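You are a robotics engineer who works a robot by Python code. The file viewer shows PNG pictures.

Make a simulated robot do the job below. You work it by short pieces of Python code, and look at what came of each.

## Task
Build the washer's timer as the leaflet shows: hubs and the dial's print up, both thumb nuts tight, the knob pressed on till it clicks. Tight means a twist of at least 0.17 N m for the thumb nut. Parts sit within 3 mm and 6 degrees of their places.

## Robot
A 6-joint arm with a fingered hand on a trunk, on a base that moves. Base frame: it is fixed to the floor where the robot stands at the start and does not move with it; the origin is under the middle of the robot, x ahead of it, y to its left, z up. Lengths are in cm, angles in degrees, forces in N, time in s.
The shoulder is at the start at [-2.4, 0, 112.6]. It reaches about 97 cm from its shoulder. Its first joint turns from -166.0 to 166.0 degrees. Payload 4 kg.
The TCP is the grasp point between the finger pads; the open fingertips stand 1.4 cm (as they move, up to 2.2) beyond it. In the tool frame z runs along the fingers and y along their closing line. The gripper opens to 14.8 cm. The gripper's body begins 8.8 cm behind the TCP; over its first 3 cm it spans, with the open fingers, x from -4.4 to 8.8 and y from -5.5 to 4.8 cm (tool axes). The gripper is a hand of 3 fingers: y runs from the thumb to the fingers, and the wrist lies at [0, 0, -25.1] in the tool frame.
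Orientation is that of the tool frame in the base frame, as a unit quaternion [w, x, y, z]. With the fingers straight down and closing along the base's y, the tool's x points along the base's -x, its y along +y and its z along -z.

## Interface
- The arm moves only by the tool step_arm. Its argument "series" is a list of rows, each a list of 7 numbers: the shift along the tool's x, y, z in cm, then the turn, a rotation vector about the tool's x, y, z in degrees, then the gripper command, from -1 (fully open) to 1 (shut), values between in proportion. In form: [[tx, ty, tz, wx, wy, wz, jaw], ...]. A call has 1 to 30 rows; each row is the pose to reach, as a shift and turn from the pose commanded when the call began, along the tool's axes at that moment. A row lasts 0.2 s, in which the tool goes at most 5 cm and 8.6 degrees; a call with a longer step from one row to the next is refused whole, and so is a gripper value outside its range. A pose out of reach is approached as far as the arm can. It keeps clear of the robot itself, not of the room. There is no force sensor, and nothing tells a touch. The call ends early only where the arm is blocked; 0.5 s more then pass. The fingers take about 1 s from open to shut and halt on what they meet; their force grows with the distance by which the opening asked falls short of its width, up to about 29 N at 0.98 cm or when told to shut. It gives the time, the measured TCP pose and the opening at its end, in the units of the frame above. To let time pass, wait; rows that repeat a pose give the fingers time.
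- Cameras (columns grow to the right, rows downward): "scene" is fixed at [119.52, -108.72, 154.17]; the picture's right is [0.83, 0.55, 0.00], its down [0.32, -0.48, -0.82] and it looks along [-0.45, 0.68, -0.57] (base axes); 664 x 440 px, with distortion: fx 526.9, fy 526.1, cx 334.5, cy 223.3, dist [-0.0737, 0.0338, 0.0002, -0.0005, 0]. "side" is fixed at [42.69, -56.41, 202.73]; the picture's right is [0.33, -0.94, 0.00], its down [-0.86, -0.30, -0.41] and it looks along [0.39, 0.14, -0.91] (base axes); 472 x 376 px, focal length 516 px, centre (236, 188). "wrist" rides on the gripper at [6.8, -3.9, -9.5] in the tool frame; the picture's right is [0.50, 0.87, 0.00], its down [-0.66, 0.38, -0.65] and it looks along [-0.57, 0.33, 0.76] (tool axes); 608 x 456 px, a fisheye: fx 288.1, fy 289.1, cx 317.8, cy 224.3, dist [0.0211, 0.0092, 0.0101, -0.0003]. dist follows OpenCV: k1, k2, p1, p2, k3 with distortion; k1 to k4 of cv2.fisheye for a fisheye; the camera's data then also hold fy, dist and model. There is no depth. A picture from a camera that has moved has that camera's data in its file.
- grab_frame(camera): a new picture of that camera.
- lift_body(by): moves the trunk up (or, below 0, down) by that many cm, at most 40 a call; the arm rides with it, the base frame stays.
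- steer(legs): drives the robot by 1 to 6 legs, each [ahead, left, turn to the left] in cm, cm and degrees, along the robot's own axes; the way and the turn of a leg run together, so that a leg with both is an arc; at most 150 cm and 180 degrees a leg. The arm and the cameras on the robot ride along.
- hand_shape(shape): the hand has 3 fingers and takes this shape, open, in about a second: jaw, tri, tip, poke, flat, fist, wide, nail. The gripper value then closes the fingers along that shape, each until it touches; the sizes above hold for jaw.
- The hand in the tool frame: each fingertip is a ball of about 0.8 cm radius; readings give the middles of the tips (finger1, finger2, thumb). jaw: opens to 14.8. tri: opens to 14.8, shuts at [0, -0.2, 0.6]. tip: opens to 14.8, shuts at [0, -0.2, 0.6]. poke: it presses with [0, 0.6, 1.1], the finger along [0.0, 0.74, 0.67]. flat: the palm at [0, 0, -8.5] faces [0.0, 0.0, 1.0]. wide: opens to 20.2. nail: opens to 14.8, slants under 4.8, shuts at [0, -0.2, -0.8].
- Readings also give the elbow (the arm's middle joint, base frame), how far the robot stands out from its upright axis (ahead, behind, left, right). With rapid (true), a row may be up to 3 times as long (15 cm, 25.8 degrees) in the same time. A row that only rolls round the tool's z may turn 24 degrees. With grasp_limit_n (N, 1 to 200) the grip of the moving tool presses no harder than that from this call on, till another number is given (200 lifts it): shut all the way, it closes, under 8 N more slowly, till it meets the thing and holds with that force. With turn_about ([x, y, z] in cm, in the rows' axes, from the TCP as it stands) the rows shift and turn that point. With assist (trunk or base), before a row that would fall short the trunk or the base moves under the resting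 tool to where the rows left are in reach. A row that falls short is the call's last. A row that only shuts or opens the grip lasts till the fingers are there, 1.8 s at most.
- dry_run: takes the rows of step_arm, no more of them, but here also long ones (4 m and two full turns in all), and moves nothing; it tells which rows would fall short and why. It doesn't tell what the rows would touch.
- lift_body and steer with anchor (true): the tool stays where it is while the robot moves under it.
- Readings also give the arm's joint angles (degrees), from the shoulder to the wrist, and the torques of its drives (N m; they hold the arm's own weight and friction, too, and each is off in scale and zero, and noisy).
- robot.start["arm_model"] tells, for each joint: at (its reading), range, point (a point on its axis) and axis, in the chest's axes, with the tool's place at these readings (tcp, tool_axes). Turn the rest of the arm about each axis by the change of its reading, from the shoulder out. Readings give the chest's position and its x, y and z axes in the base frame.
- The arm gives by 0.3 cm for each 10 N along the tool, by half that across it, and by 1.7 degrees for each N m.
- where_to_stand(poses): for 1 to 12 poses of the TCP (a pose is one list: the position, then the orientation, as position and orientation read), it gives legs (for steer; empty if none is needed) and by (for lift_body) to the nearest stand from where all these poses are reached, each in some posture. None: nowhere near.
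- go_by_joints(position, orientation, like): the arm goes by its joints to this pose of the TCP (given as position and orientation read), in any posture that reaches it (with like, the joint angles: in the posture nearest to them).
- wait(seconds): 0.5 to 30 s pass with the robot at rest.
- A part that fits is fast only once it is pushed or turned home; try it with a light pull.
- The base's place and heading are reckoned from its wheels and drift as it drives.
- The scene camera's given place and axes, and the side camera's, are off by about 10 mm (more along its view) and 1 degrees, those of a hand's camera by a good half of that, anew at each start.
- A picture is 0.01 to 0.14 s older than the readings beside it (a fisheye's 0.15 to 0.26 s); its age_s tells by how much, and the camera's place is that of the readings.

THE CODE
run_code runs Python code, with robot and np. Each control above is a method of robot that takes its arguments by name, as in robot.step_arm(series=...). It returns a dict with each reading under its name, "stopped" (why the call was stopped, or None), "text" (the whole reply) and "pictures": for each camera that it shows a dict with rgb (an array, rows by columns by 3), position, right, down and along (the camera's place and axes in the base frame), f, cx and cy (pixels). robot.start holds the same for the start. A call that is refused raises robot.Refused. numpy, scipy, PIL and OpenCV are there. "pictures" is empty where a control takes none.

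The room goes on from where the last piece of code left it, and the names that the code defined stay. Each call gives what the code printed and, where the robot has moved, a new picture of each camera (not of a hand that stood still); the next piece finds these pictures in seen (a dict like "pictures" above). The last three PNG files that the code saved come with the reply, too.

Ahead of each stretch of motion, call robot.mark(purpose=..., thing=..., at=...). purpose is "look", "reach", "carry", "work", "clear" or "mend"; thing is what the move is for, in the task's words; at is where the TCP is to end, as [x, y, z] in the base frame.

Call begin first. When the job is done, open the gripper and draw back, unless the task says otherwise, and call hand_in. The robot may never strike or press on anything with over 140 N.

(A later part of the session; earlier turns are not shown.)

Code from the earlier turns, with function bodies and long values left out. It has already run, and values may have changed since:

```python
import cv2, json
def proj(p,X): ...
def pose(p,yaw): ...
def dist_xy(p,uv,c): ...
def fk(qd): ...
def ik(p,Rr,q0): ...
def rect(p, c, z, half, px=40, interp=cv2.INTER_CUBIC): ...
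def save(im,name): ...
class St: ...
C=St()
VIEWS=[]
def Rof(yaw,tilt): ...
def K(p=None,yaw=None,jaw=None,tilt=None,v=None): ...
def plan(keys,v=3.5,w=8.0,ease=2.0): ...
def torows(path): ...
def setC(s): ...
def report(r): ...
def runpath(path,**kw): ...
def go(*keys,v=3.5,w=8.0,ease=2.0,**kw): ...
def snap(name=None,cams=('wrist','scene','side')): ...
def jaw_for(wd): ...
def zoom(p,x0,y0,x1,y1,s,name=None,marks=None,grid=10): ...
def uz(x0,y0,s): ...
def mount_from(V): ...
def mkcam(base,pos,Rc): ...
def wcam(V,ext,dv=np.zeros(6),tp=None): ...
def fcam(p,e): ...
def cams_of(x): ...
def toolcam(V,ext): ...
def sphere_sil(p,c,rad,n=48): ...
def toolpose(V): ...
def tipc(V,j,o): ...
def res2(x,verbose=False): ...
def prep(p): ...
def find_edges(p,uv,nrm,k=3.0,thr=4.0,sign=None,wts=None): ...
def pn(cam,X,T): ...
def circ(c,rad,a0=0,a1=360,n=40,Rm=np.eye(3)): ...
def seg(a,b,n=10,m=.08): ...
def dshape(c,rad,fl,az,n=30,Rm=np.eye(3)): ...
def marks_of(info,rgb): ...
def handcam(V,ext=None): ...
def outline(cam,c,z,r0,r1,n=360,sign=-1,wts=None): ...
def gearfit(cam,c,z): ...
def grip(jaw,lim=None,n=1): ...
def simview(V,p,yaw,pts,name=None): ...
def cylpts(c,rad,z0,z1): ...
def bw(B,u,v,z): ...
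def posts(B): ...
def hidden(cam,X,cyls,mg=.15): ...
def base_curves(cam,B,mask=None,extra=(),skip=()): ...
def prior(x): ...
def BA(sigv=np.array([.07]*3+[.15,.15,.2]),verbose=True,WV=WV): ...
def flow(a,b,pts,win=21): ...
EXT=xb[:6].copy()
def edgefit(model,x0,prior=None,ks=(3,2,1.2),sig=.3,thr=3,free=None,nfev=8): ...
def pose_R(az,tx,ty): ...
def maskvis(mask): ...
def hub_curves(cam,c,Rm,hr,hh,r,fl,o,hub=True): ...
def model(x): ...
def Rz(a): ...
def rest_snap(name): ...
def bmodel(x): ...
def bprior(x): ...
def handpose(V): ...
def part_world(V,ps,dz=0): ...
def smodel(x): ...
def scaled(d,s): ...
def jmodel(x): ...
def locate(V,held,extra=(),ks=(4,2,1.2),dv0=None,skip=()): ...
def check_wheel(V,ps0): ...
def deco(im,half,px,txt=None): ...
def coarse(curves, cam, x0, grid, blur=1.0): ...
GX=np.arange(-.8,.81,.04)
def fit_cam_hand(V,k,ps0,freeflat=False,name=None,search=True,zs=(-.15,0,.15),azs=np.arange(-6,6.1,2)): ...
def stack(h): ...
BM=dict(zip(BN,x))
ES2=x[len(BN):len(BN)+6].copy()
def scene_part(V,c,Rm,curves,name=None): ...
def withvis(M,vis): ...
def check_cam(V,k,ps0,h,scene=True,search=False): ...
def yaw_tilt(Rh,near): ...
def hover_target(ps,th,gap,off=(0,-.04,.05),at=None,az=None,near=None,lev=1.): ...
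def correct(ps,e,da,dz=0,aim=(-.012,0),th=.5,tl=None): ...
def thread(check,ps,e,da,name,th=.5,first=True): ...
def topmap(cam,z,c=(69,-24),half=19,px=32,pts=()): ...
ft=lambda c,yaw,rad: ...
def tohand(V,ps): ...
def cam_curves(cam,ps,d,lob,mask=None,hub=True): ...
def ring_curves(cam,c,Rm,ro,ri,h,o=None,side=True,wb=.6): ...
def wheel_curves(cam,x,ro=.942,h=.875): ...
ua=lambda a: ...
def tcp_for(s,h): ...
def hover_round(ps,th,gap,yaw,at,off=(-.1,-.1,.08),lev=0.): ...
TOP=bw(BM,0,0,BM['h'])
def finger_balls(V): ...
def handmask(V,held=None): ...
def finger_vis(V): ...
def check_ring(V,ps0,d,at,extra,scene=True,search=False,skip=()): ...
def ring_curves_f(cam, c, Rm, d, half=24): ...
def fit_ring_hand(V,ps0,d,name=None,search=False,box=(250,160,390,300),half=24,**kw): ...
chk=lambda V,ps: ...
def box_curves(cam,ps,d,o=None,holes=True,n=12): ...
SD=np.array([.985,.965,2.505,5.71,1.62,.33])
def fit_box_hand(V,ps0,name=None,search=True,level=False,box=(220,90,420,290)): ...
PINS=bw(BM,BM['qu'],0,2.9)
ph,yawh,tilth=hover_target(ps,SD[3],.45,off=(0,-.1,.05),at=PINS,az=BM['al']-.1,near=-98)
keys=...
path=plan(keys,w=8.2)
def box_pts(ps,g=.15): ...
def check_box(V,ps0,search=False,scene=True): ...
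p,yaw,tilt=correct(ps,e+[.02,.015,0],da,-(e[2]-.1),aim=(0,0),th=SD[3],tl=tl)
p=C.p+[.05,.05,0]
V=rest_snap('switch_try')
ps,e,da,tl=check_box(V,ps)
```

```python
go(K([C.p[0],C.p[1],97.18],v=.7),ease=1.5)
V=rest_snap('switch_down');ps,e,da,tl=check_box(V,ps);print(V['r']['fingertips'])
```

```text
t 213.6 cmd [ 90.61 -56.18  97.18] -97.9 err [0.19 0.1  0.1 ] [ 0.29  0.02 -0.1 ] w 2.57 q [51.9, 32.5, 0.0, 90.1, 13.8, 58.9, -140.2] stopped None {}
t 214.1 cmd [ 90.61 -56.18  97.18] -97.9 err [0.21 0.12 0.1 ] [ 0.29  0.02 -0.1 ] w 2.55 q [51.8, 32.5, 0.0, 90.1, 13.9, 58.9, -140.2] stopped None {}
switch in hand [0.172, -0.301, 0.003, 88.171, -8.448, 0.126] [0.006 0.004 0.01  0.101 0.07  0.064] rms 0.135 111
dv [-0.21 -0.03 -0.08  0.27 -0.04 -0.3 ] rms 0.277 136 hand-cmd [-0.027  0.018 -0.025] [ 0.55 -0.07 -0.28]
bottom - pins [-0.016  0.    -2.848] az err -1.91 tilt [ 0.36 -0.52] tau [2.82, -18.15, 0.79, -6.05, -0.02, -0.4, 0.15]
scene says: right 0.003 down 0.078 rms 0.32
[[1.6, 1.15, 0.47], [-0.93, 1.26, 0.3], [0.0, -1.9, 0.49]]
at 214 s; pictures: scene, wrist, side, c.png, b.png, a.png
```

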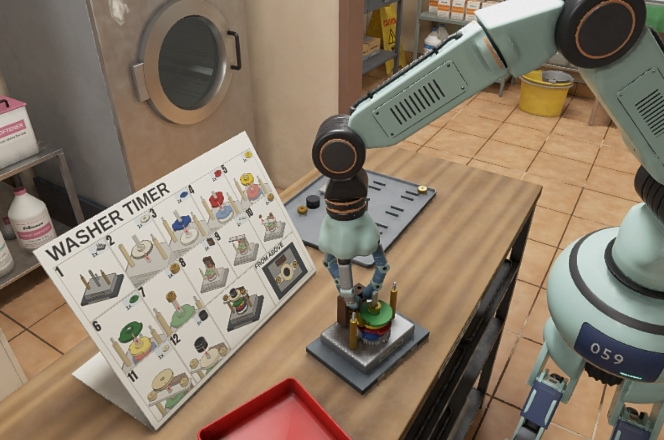

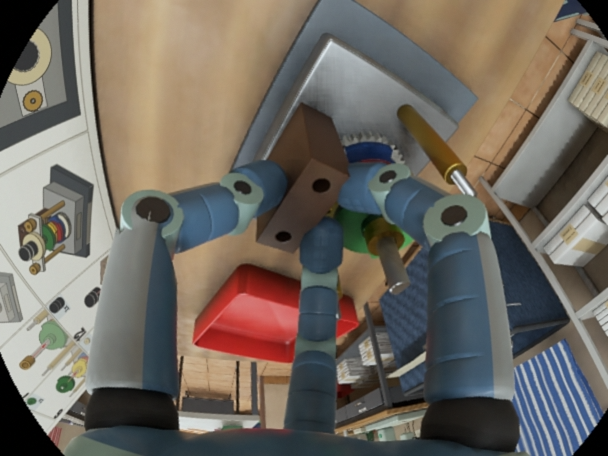

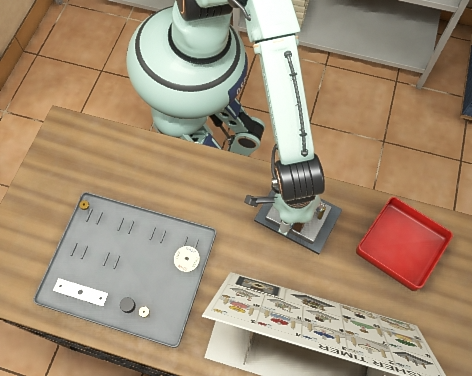

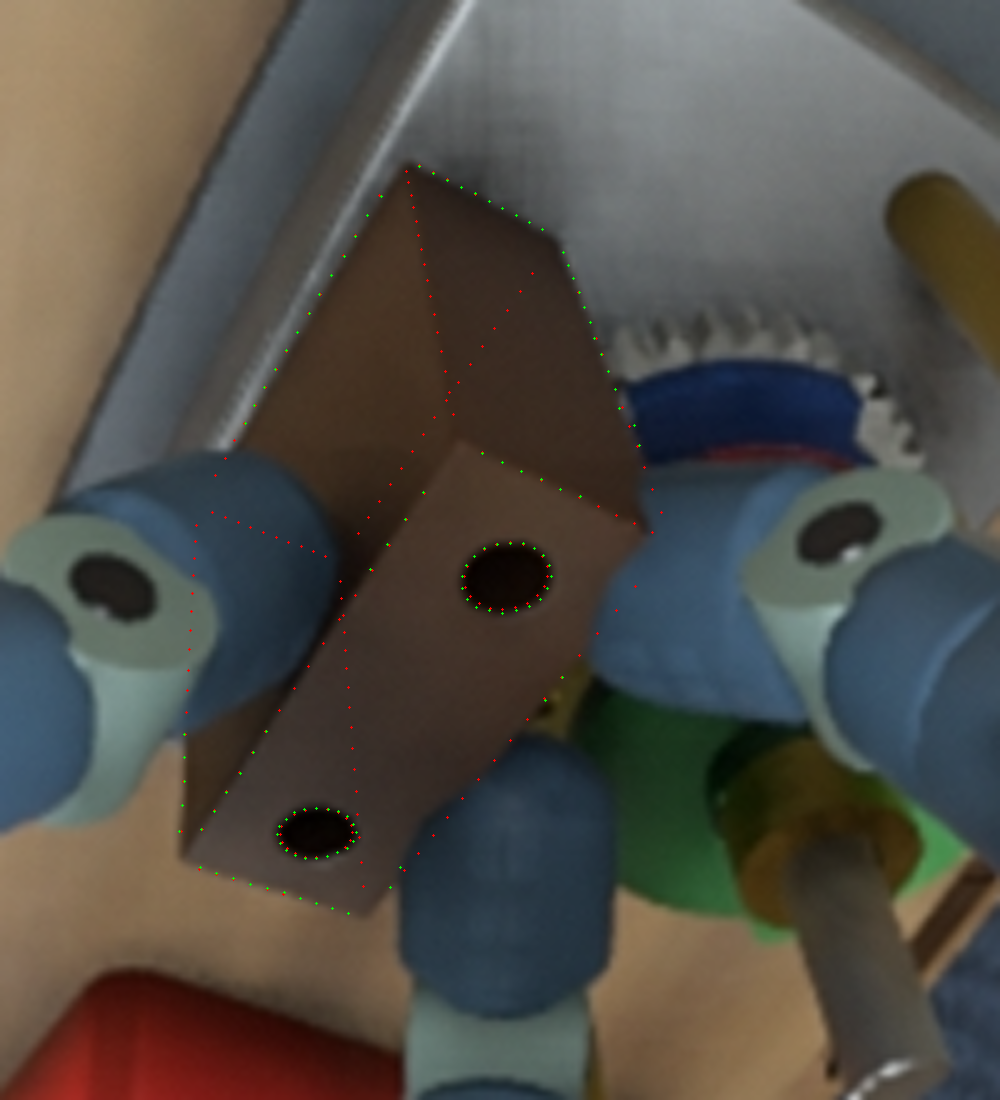

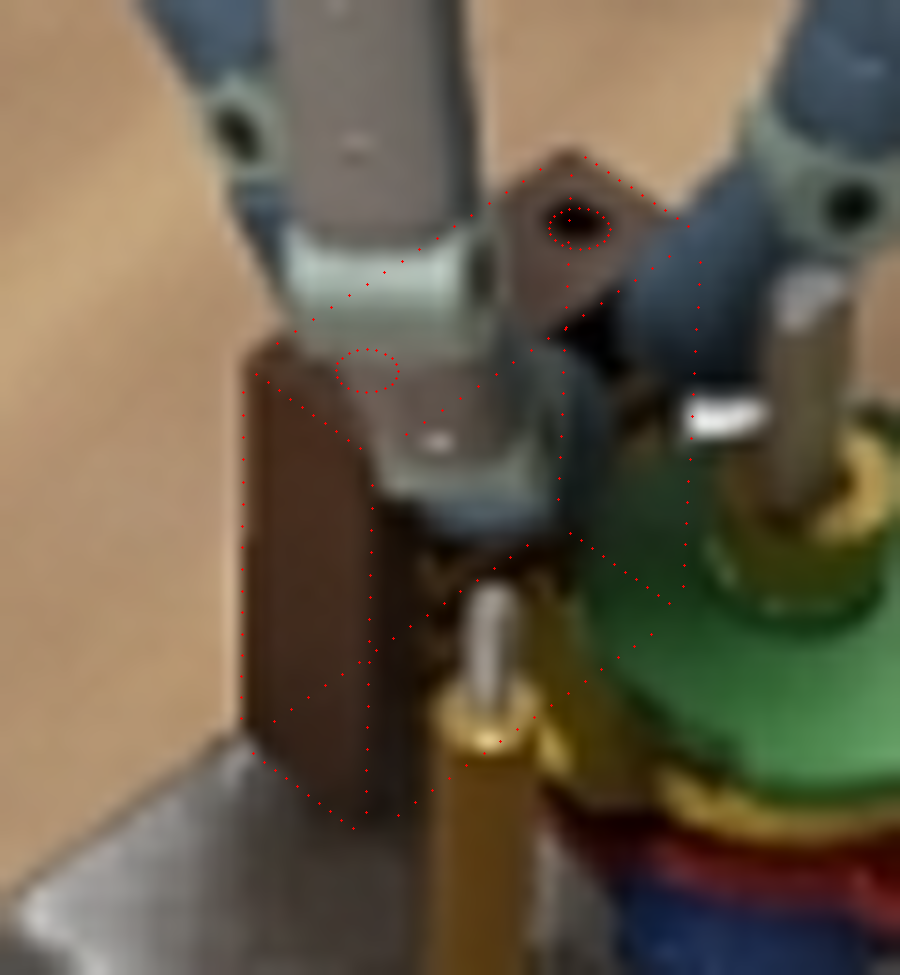

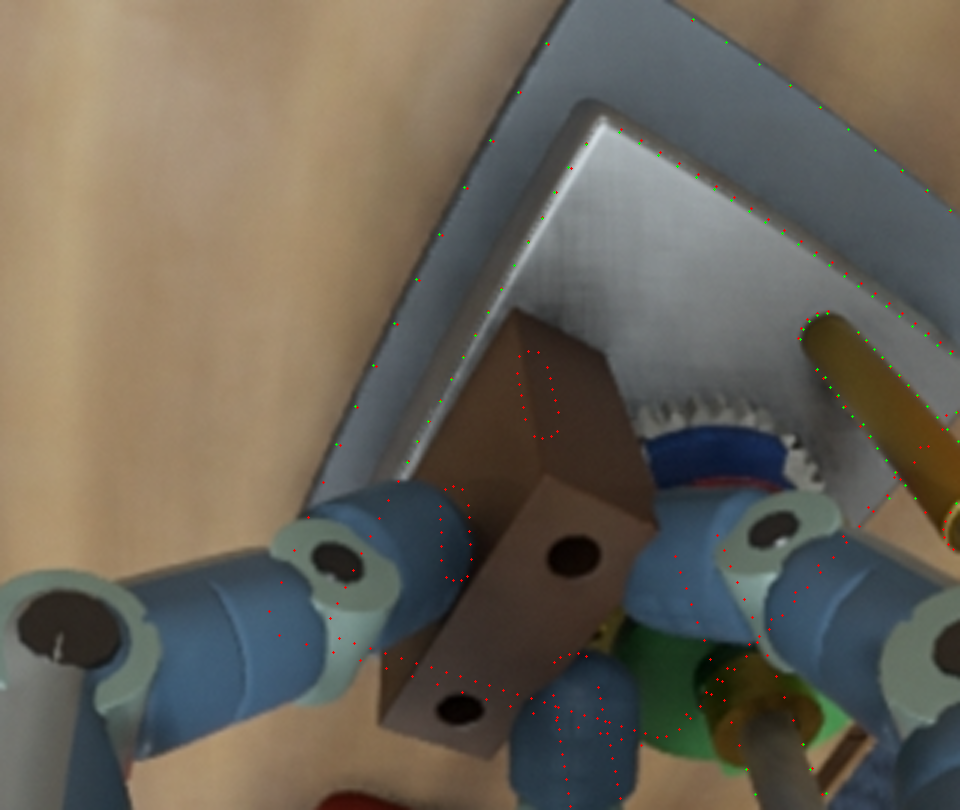

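```python
ims=[]
for nm in ['blue_pre','spacer_tip0','spacer_tip1','switch_pre','switch_lift','green_pre']:
    Vv=[v for v in VIEWS if v['name']==nm][0];cam=wcam(Vv,EXT,tp=Vv['tp'])
    im=rect(cam,[59.26,-17.8],89.5,7.5,50)[:,250:500].copy();cv2.putText(im,nm,(2,14),0,.5,(255,0,0),1);ims.append(im)
save(np.hstack(ims),'a.png')
Vv=[v for v in VIEWS if v['name']=='spacer_tip0'][0];zoom(Vv['wrist'],270,210,480,340,6,'b.png')
```

```text
at 214 s; pictures: a.png, b.png
```

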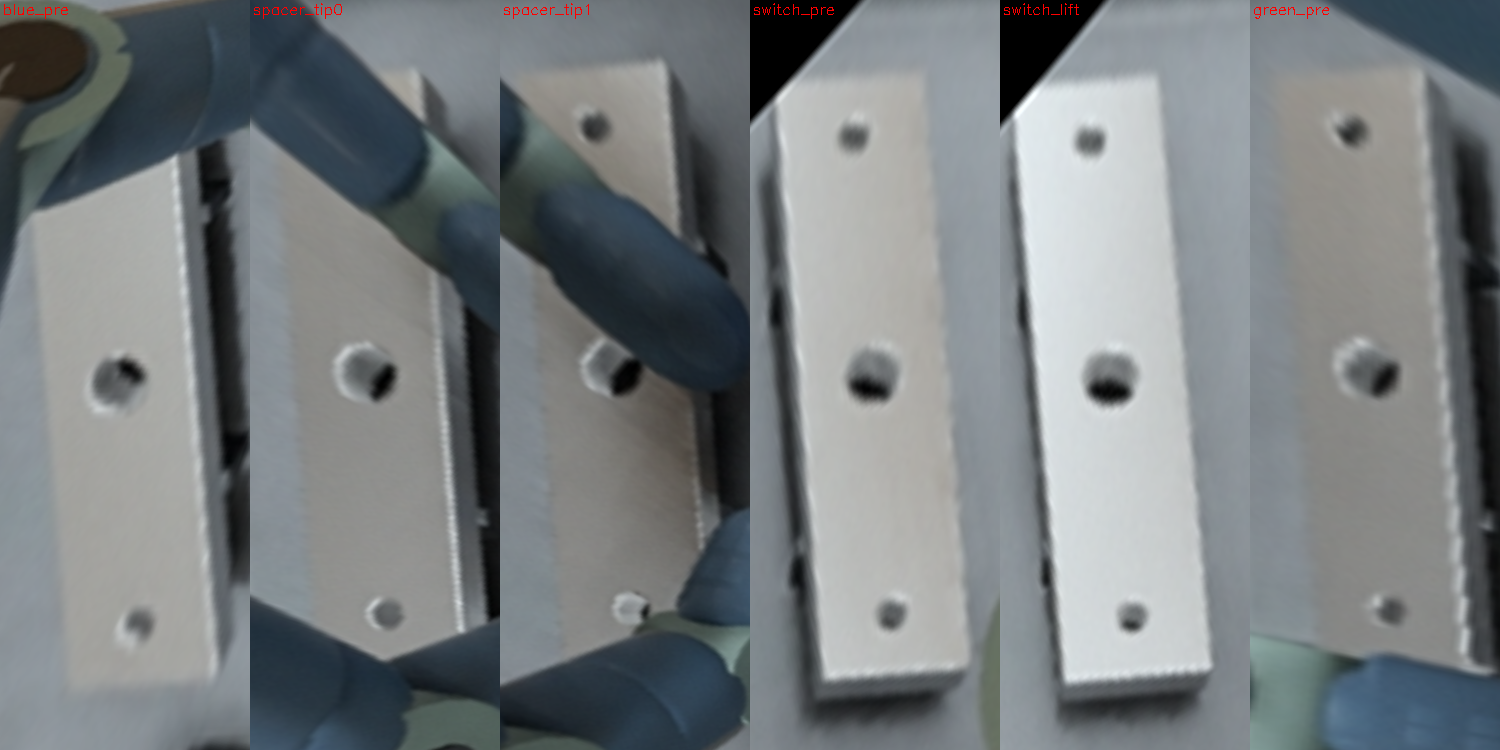

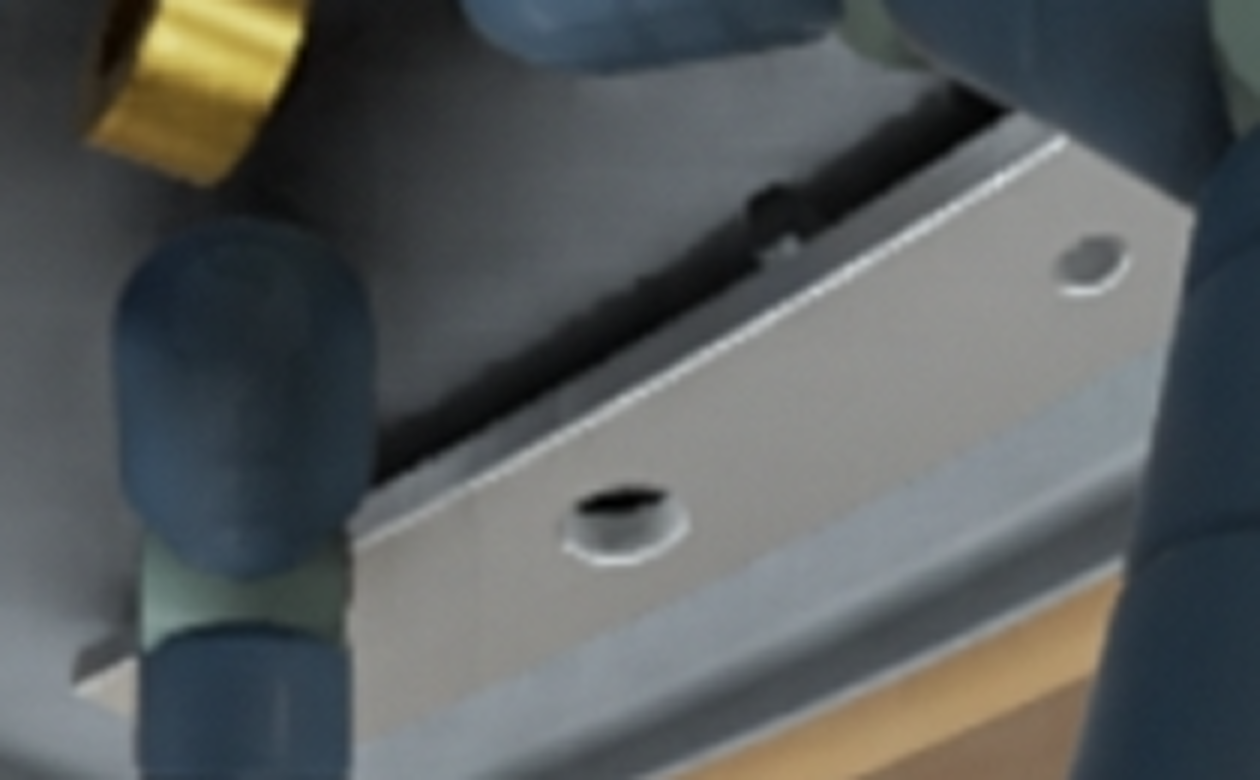

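```python
robot.mark(purpose='clear',thing='switch block',at=[90.6,-56.2,101.0])
grip(jaw_for(4.0))
go(K([C.p[0],C.p[1],100.8],v=2),ease=1)
Vs=snap('switch_seated');Vs['tp']=toolpose(Vs);save(Vs['wrist']['rgb'],'b.png')
BR0=np.array([59.2,-17.8,89.57,4.7,0,0])   # x axis across the plate
pg=BR0[:3]-.68*ua(BR0[3]);pg[2]=89.85
robot.mark(purpose='reach',thing='bridge plate',at=pg.round(2).tolist())
go(K([82,-44,102],-150,jaw=jaw_for(5.8),tilt=[0,0]),K([62,-21,95.5],-255),K([pg[0],pg[1],92.0],-265.3,v=2),w=8.2)
V=rest_snap('bridge_pre');print(V['r']['joint torques'],V['r']['fingertips'])
```

```text
t 215.4 cmd [ 90.61 -56.18  97.18] -97.9 err [0.11 0.09 0.01] [ 0.31  0.02 -0.26] w 4.13 q [51.9, 32.6, 0.0, 90.2, 13.9, 58.8, -140.2] stopped None {}
[[2.46, 1.37, 0.48], [-2.43, 1.49, 0.55], [0.0, -2.86, 0.53]]
t 216.5 cmd [ 90.61 -56.18 100.8 ] -97.9 err [-0.05 -0.    0.25] [ 0.31  0.02 -0.26] w 4.1 q [52.3, 30.0, 0.0, 88.0, 13.3, 63.5, -139.3] stopped None {}
t 221.8 cmd [ 58.52 -17.86  92.  ] -265.3 err [ 0.13 -0.03  0.08] [-0.16 -0.17  0.08] w 5.65 q [93.2, 68.9, 0.0, 37.0, 7.9, 74.9, -8.5] stopped None {}
t 222.3 cmd [ 58.52 -17.86  92.  ] -265.3 err [ 0.13 -0.05  0.08] [-0.16 -0.17  0.08] w 5.65 q [93.1, 68.9, 0.0, 37.1, 7.9, 74.7, -8.6] stopped None {}
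[4.36, -25.99, 0.87, -7.08, -0.15, 0.05, 0.16] [[3.16, 1.82, 0.63], [-3.22, 1.9, 0.67], [-0.02, -3.75, 0.59]]
at 222 s; pictures: scene, wrist, side, b.png
```

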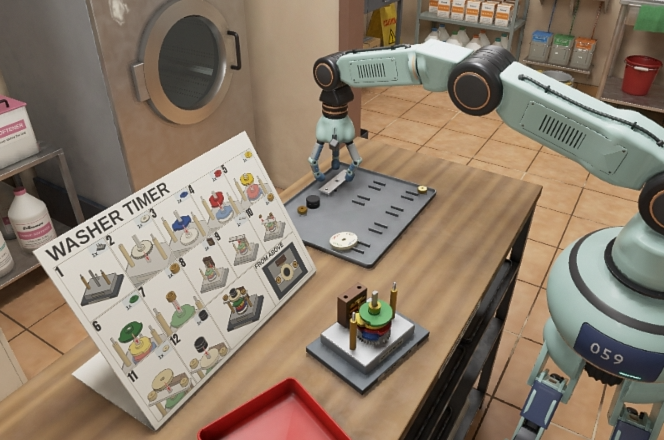

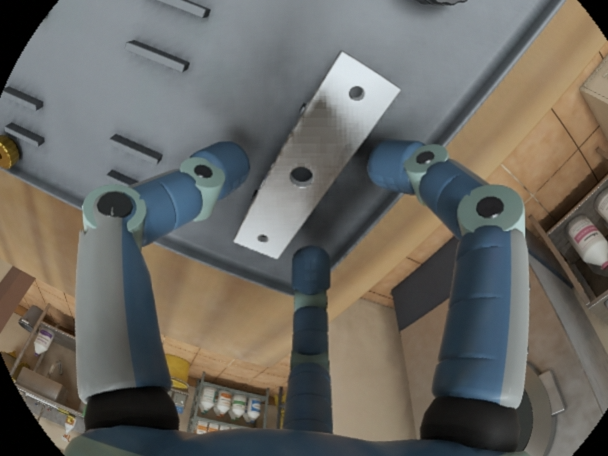

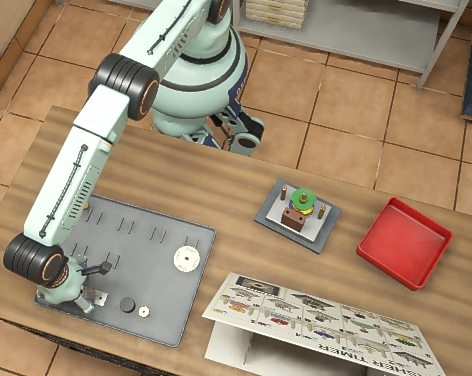

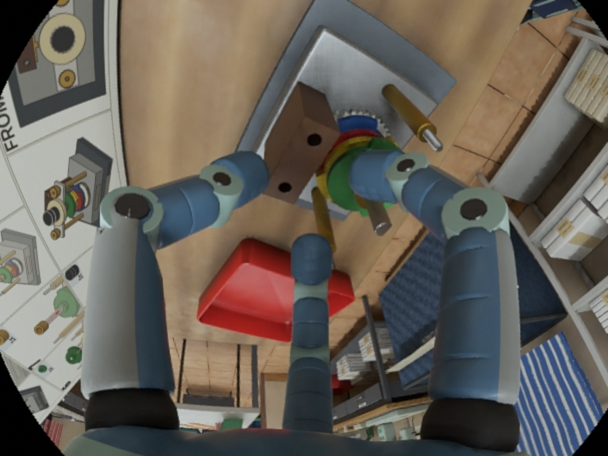

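```python
def br_curves(cam,ps,d,o=None,ends=True):
    hw,hl,th,hs,rs,rc=d[:6];o=o or {};c=np.array(ps[:3]);Rm=pose_R(*ps[3:6]);P=lambda x,y,z=0:c+Rm@[x,y,z]
    cs=[(hw,hl),(hw,-hl),(-hw,-hl),(-hw,hl)];out=[]
    for i in range(4): out.append((cam,*seg(P(*cs[i]),P(*cs[(i+1)%4]),40 if i%2==0 else 14,.04 if i%2==0 else .1),dict(o,w=.7)))
    for s in (1,-1): out.append((cam,*circ(P(0,s*hs),rs,0,360,20,Rm),dict(o)))
    out.append((cam,*circ(c,rc,0,360,28,Rm),dict(o)))
    return out
h=handcam(V);m=handmask(V);o=dict(vis=maskvis(m))
ps=tohand(V,BR0);print(ps)
BD=np.array([1.48,6.05,.5,4.83,.31,.56])
cv=lambda x:br_curves(h,x[:6],[x[6],x[7],.5,4.83,x[8],x[9]],o)
x0=coarse(cv,h,np.r_[ps,1.48,6.05,.31,.56],{0:GX,1:GX,2:(-.2,0,.2),3:(-2,0,2)})
x,inf=edgefit(cv,x0,lambda x:x[4:6]/1,ks=(3,2,1.2),thr=2);print(x.round(3),inf['sd'].round(3),inf['rms'])
zoom(V['wrist'],210,40,430,280,4,'a.png',marks_of(inf,V['wrist']['rgb']))
```

```text
[-2.33525418e-15 -6.80000000e-01 -2.43000000e+00 -9.00000000e+01
  0.00000000e+00  0.00000000e+00]
[  0.103  -0.459  -2.608 -90.388   0.496  -0.248   1.482   6.016   0.319
   0.568] [0.007 0.005 0.018 0.048 0.529 0.135 0.005 0.007 0.003 0.004] 0.11917806357301922
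at 222 s; pictures: a.png
```

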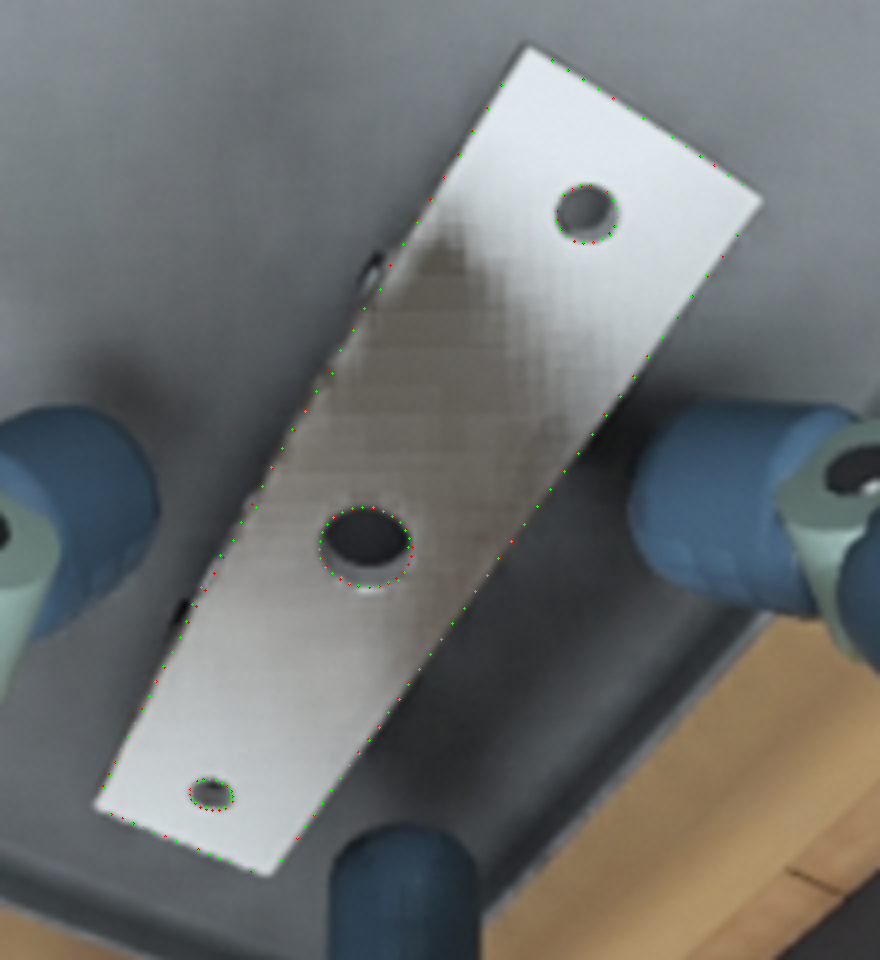

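```python
BD=np.array([1.482,6.016,.45,4.83,.319,.568])
def fit_br_hand(V,ps0,name=None,search=True,box=(180,40,460,320)):
    h=handcam(V);m=handmask(V);o=dict(vis=maskvis(m));cv=lambda x:br_curves(h,x,BD,o)
    x0=coarse(cv,h,ps0,{0:GX,1:GX,2:(-.2,0,.2),3:(-2,0,2)}) if search else ps0
    ps,inf=edgefit(cv,x0,lambda x:np.r_[(x[4:6]-ps0[4:6])/5,(x[2]-ps0[2])/.3],ks=(3,2,1.5,1.2),thr=2)
    print('bridge in hand',ps.round(3).tolist(),inf['sd'].round(3),'rms',round(inf['rms'],3),inf['n'])
    if name: zoom(V['wrist'],*box,4,name,marks_of(inf,V['wrist']['rgb']))
    return ps
go(K([C.p[0]-.13,C.p[1]+.05,89.8],-265.6,v=.9),ease=1)
print(C.last['joint torques'],C.last['fingertips'])
grip(1,lim=9)
V=rest_snap('bridge_closed');print(V['r']['joint torques'],V['r']['fingertips'])
ps=fit_br_hand(V,np.array([0,-.65,-.4,-90,0,0]),'a.png')
```

```text
t 223.4 cmd [ 58.39 -17.81  89.8 ] -265.6 err [0.18 0.12 0.2 ] [-0.08 -0.08 -0.1 ] w 5.65 q [93.0, 70.6, 0.0, 37.0, 7.9, 73.0, -8.2] stopped None {}
[3.75, -24.84, 0.89, -6.36, -0.13, 0.15, 0.17] [[3.16, 1.82, 0.63], [-3.22, 1.9, 0.67], [-0.02, -3.75, 0.59]]
t 224.9 cmd [ 58.39 -17.81  89.8 ] -265.6 err [0.33 0.11 0.05] [-0.16 -0.17 -0.1 ] w 3.97 q [93.0, 70.8, 0.0, 36.9, 7.9, 73.1, -8.2] stopped None {}
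[[1.79, 1.38, 0.43], [-1.97, 1.43, 0.39], [-0.05, -2.68, 0.59]]
t 225.4 cmd [ 58.39 -17.81  89.8 ] -265.6 err [0.29 0.09 0.1 ] [ 0.01 -0.16 -0.03] w 3.76 q [93.0, 70.8, 0.0, 36.8, 7.9, 73.1, -8.2] stopped None {}
[4.62, -25.46, 0.68, -6.2, -0.28, 0.14, 0.16] [[1.86, 1.31, 0.52], [-2.01, 1.44, 0.49], [0.0, -2.86, 0.6]]
bridge in hand [0.022, -0.71, -0.373, -89.568, 2.049, -0.25] [0.004 0.003 0.01  0.04  0.375 0.095] rms 0.136 150
at 225 s; pictures: scene, wrist, side, a.png
```

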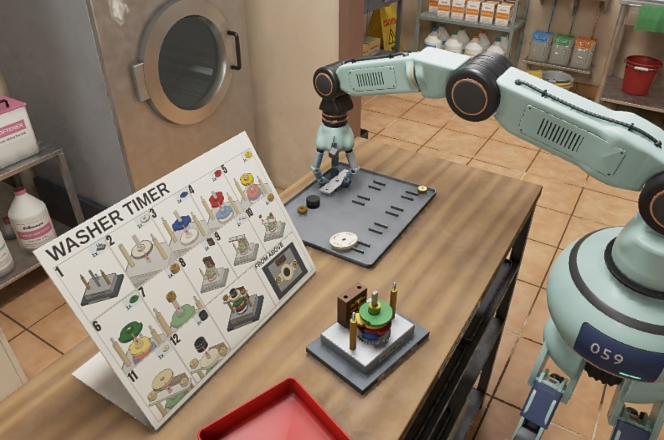

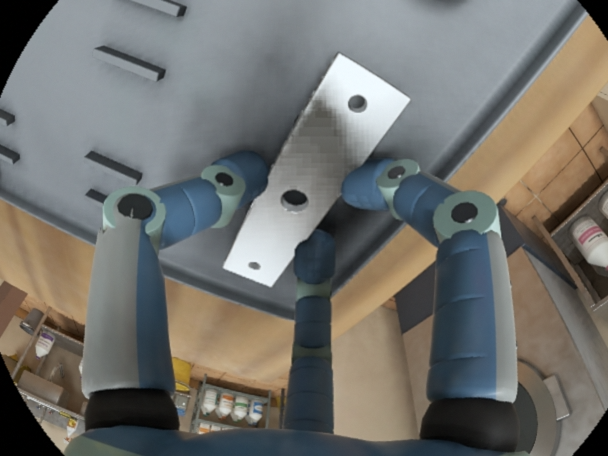

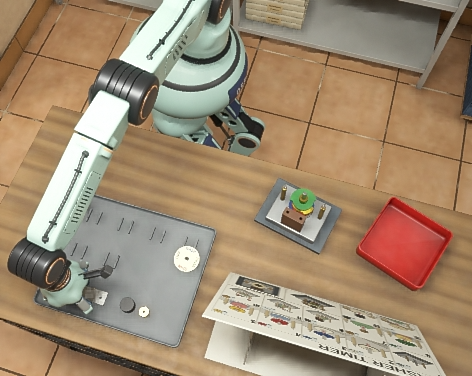

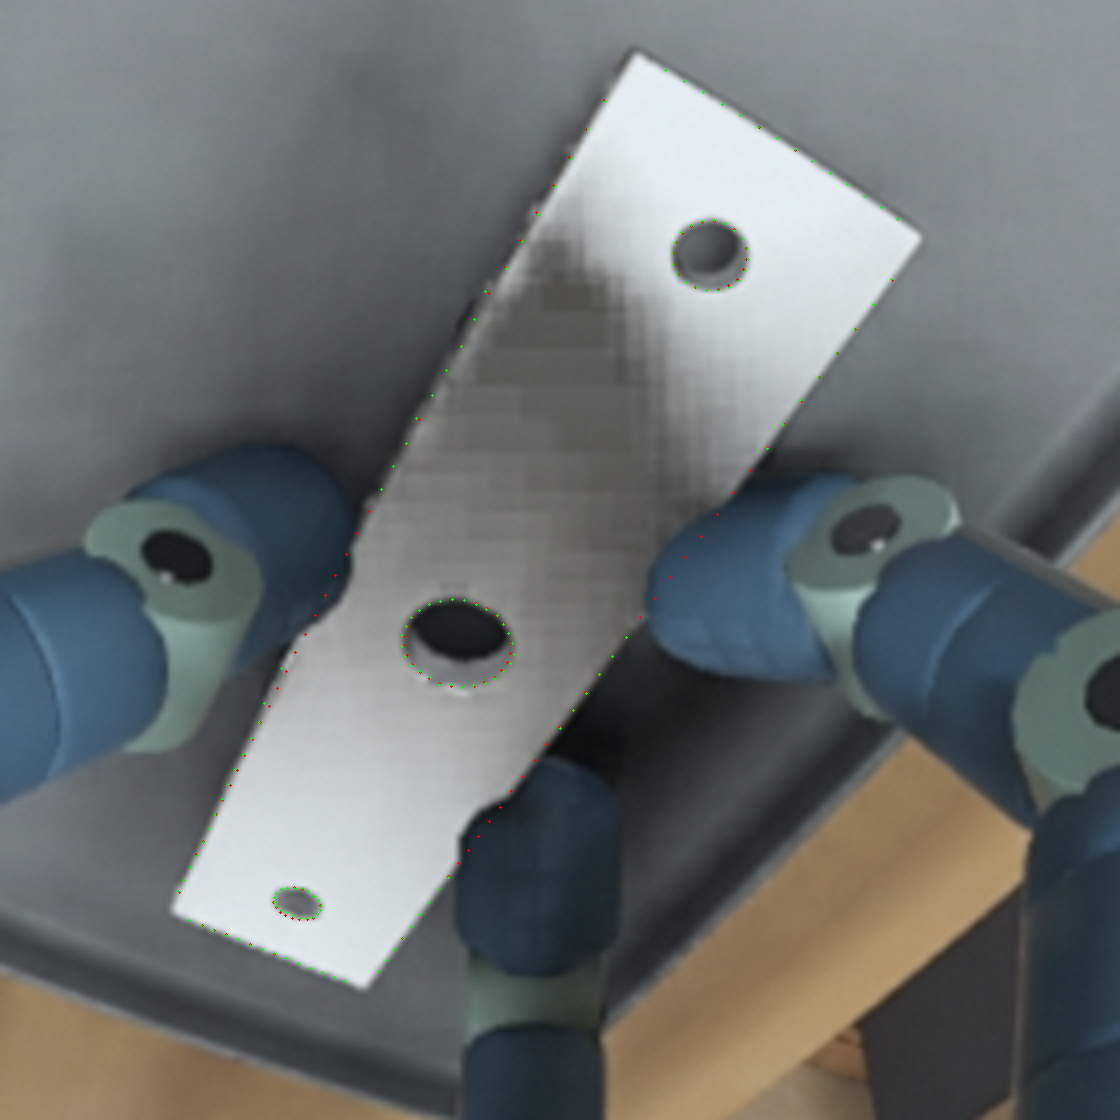

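```python
robot.mark(purpose='carry',thing='bridge plate',at=[94.15,-56.8,98.35])
go(K([C.p[0]+.15,C.p[1],91.6],v=.8),ease=1)
V=rest_snap('bridge_lift');print(V['r']['joint torques'],V['r']['fingertips'])
ps=fit_br_hand(V,ps,'a.png')
```

```text
t 226.6 cmd [ 58.54 -17.81  91.6 ] -265.6 err [0.14 0.06 0.03] [-0.24 -0.09 -0.1 ] w 3.83 q [93.2, 69.2, 0.0, 37.3, 7.9, 74.3, -8.2] stopped None {}
t 227.1 cmd [ 58.54 -17.81  91.6 ] -265.6 err [0.13 0.04 0.01] [-0.08 -0.08 -0.1 ] w 3.83 q [93.2, 69.2, 0.0, 37.2, 7.9, 74.3, -8.2] stopped None {}
[4.48, -26.15, 0.85, -7.3, -0.17, 0.02, 0.16] [[1.63, 1.34, 0.43], [-1.79, 1.3, 0.3], [0.0, -2.86, 0.6]]
bridge in hand [0.068, -0.749, -0.364, -90.87, 3.27, -0.343] [0.004 0.003 0.01  0.039 0.385 0.099] rms 0.143 152
at 227 s; pictures: scene, wrist, side, a.png
```

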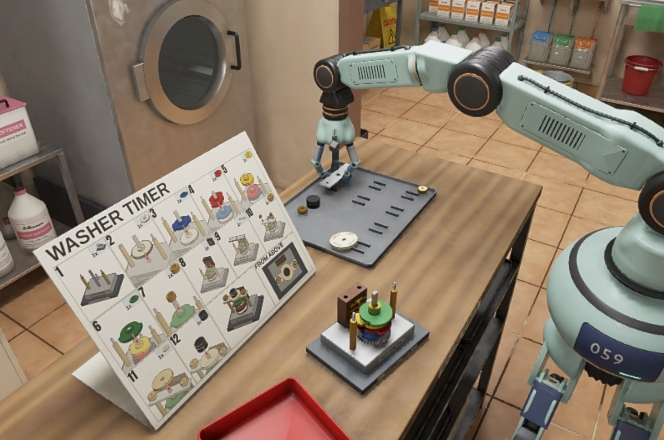

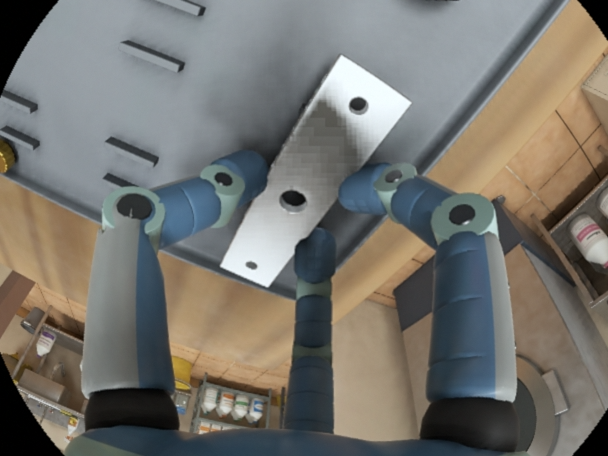

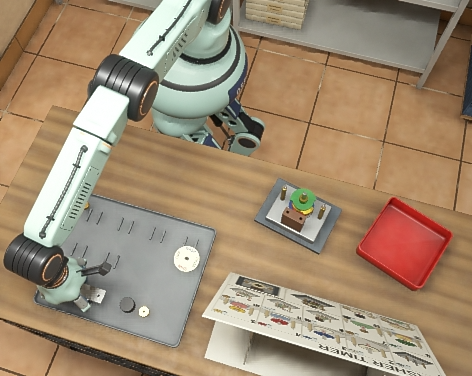

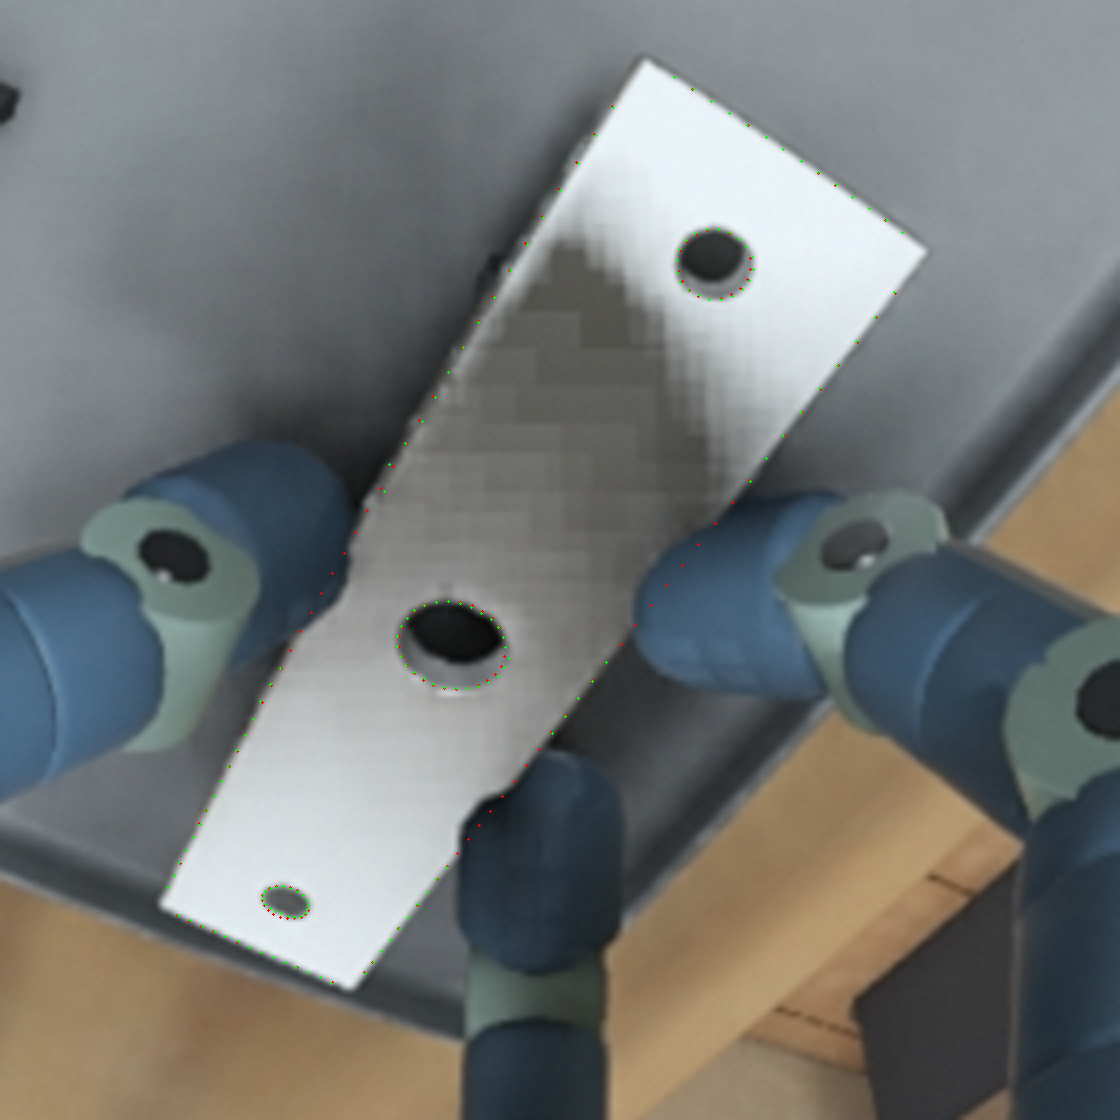

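```python
ph,yawh,tilth=hover_target(ps,BD[2],.5,off=(-.1,-.1,.05),at=TOP,az=BM['al']-.1,near=-278,lev=.8);print(ph,yawh,tilth)
go(K([64,-22,96.5],-268),K([88,-48.5,103.3],-276,tilt=tilth),K(ph+[0,0,.9],yawh,v=2),K(ph,v=.8))
V=rest_snap('bridge_hover')
def br_pts(ps,g=.12):
    Rm=pose_R(*ps[3:6]);return np.array([ps[:3]+Rm@[x,y,z] for x in(BD[0]+g,-BD[0]-g) for y in(BD[1]+g,-BD[1]-g) for z in(g,-BD[2]-g)])
SWP=[(bw(BM,BM['qu'],v_,0),1.3,5.8) for v_ in(-1.7,-.6,.6,1.7)]
def check_br(V,ps0,search=False,scene=True):
    ps=fit_br_hand(V,ps0,'c.png',search=search)
    locate(V,[br_pts(ps)],stack(6.05)+SWP,skip=(2,5))
    c,az,tl,Rm=part_world(V,ps,-BD[2]);e=c-TOP;da=(az-BM['al']+180)%360-180;print('bottom - shaft top',e.round(3),'az err',round(da,2),'tilt',tl.round(2),'tau',V['r']['joint torques'],V['r']['fingertips'])
    if scene:
        vis=finger_vis(V)
        scene_part(V,part_world(V,ps)[0],Rm,lambda cam,c:withvis(br_curves(cam,np.r_[c,az,-tl[1],tl[0]],BD),vis),None)
        sc_=fcam(V['scene'],ES2);u,v=proj(sc_,c).astype(int)
        zoom(V['scene'],u-40,v-35,u+40,v+40,13,'b.png',[(proj(sc_,X),(255,0,0)) for _,X,_,_ in br_curves(sc_,np.r_[part_world(V,ps)[0],az,-tl[1],tl[0]],BD)])
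    zoom(V['wrist'],130,0,450,320,3,'a.png',marks_of(V['binfo'],V['wrist']['rgb']))
    return ps,e,da,tl
ps,e,da,tl=check_br(V,ps,search=True)
```

```text
[ 94.17640544 -56.76523401 101.20938617] -277.26443098975955 [-0.60297997 -2.55990334]
t 231.9 cmd [ 94.18 -56.77 101.21] -277.3 err [ 0.24 -0.02  0.21] [-0.3  -0.22 -0.12] w 3.83 q [47.3, 23.9, 0.0, 96.6, 9.8, 56.2, 46.1] stopped None {}
t 232.4 cmd [ 94.18 -56.77 101.21] -277.3 err [ 0.21 -0.01  0.22] [-0.3  -0.23 -0.05] w 3.83 q [47.3, 23.9, 0.0, 96.6, 9.8, 56.2, 46.1] stopped None {}
bridge in hand [-0.019, -0.847, -0.3, -90.773, 1.54, 0.946] [0.005 0.003 0.011 0.046 0.451 0.114] rms 0.244 152
dv [-0.14 -0.16 -0.02 -0.21  0.13  0.17] rms 0.11 79 hand-cmd [ 0.046 -0.209  0.159] [-0.49 -0.07  0.1 ]
bottom - shaft top [ 0.243 -0.223  0.68 ] az err 0.19 tilt [-0.98  1.83] tau [2.67, -17.62, 0.59, -6.79, -0.13, 0.05, 0.18] [[1.75, 1.22, 0.45], [-1.99, 1.27, 0.35], [-0.02, -2.94, 0.59]]
scene says: right -0.038 down 0.139 rms 0.21
at 232 s; pictures: scene, wrist, side, c.png, b.png, a.png
```

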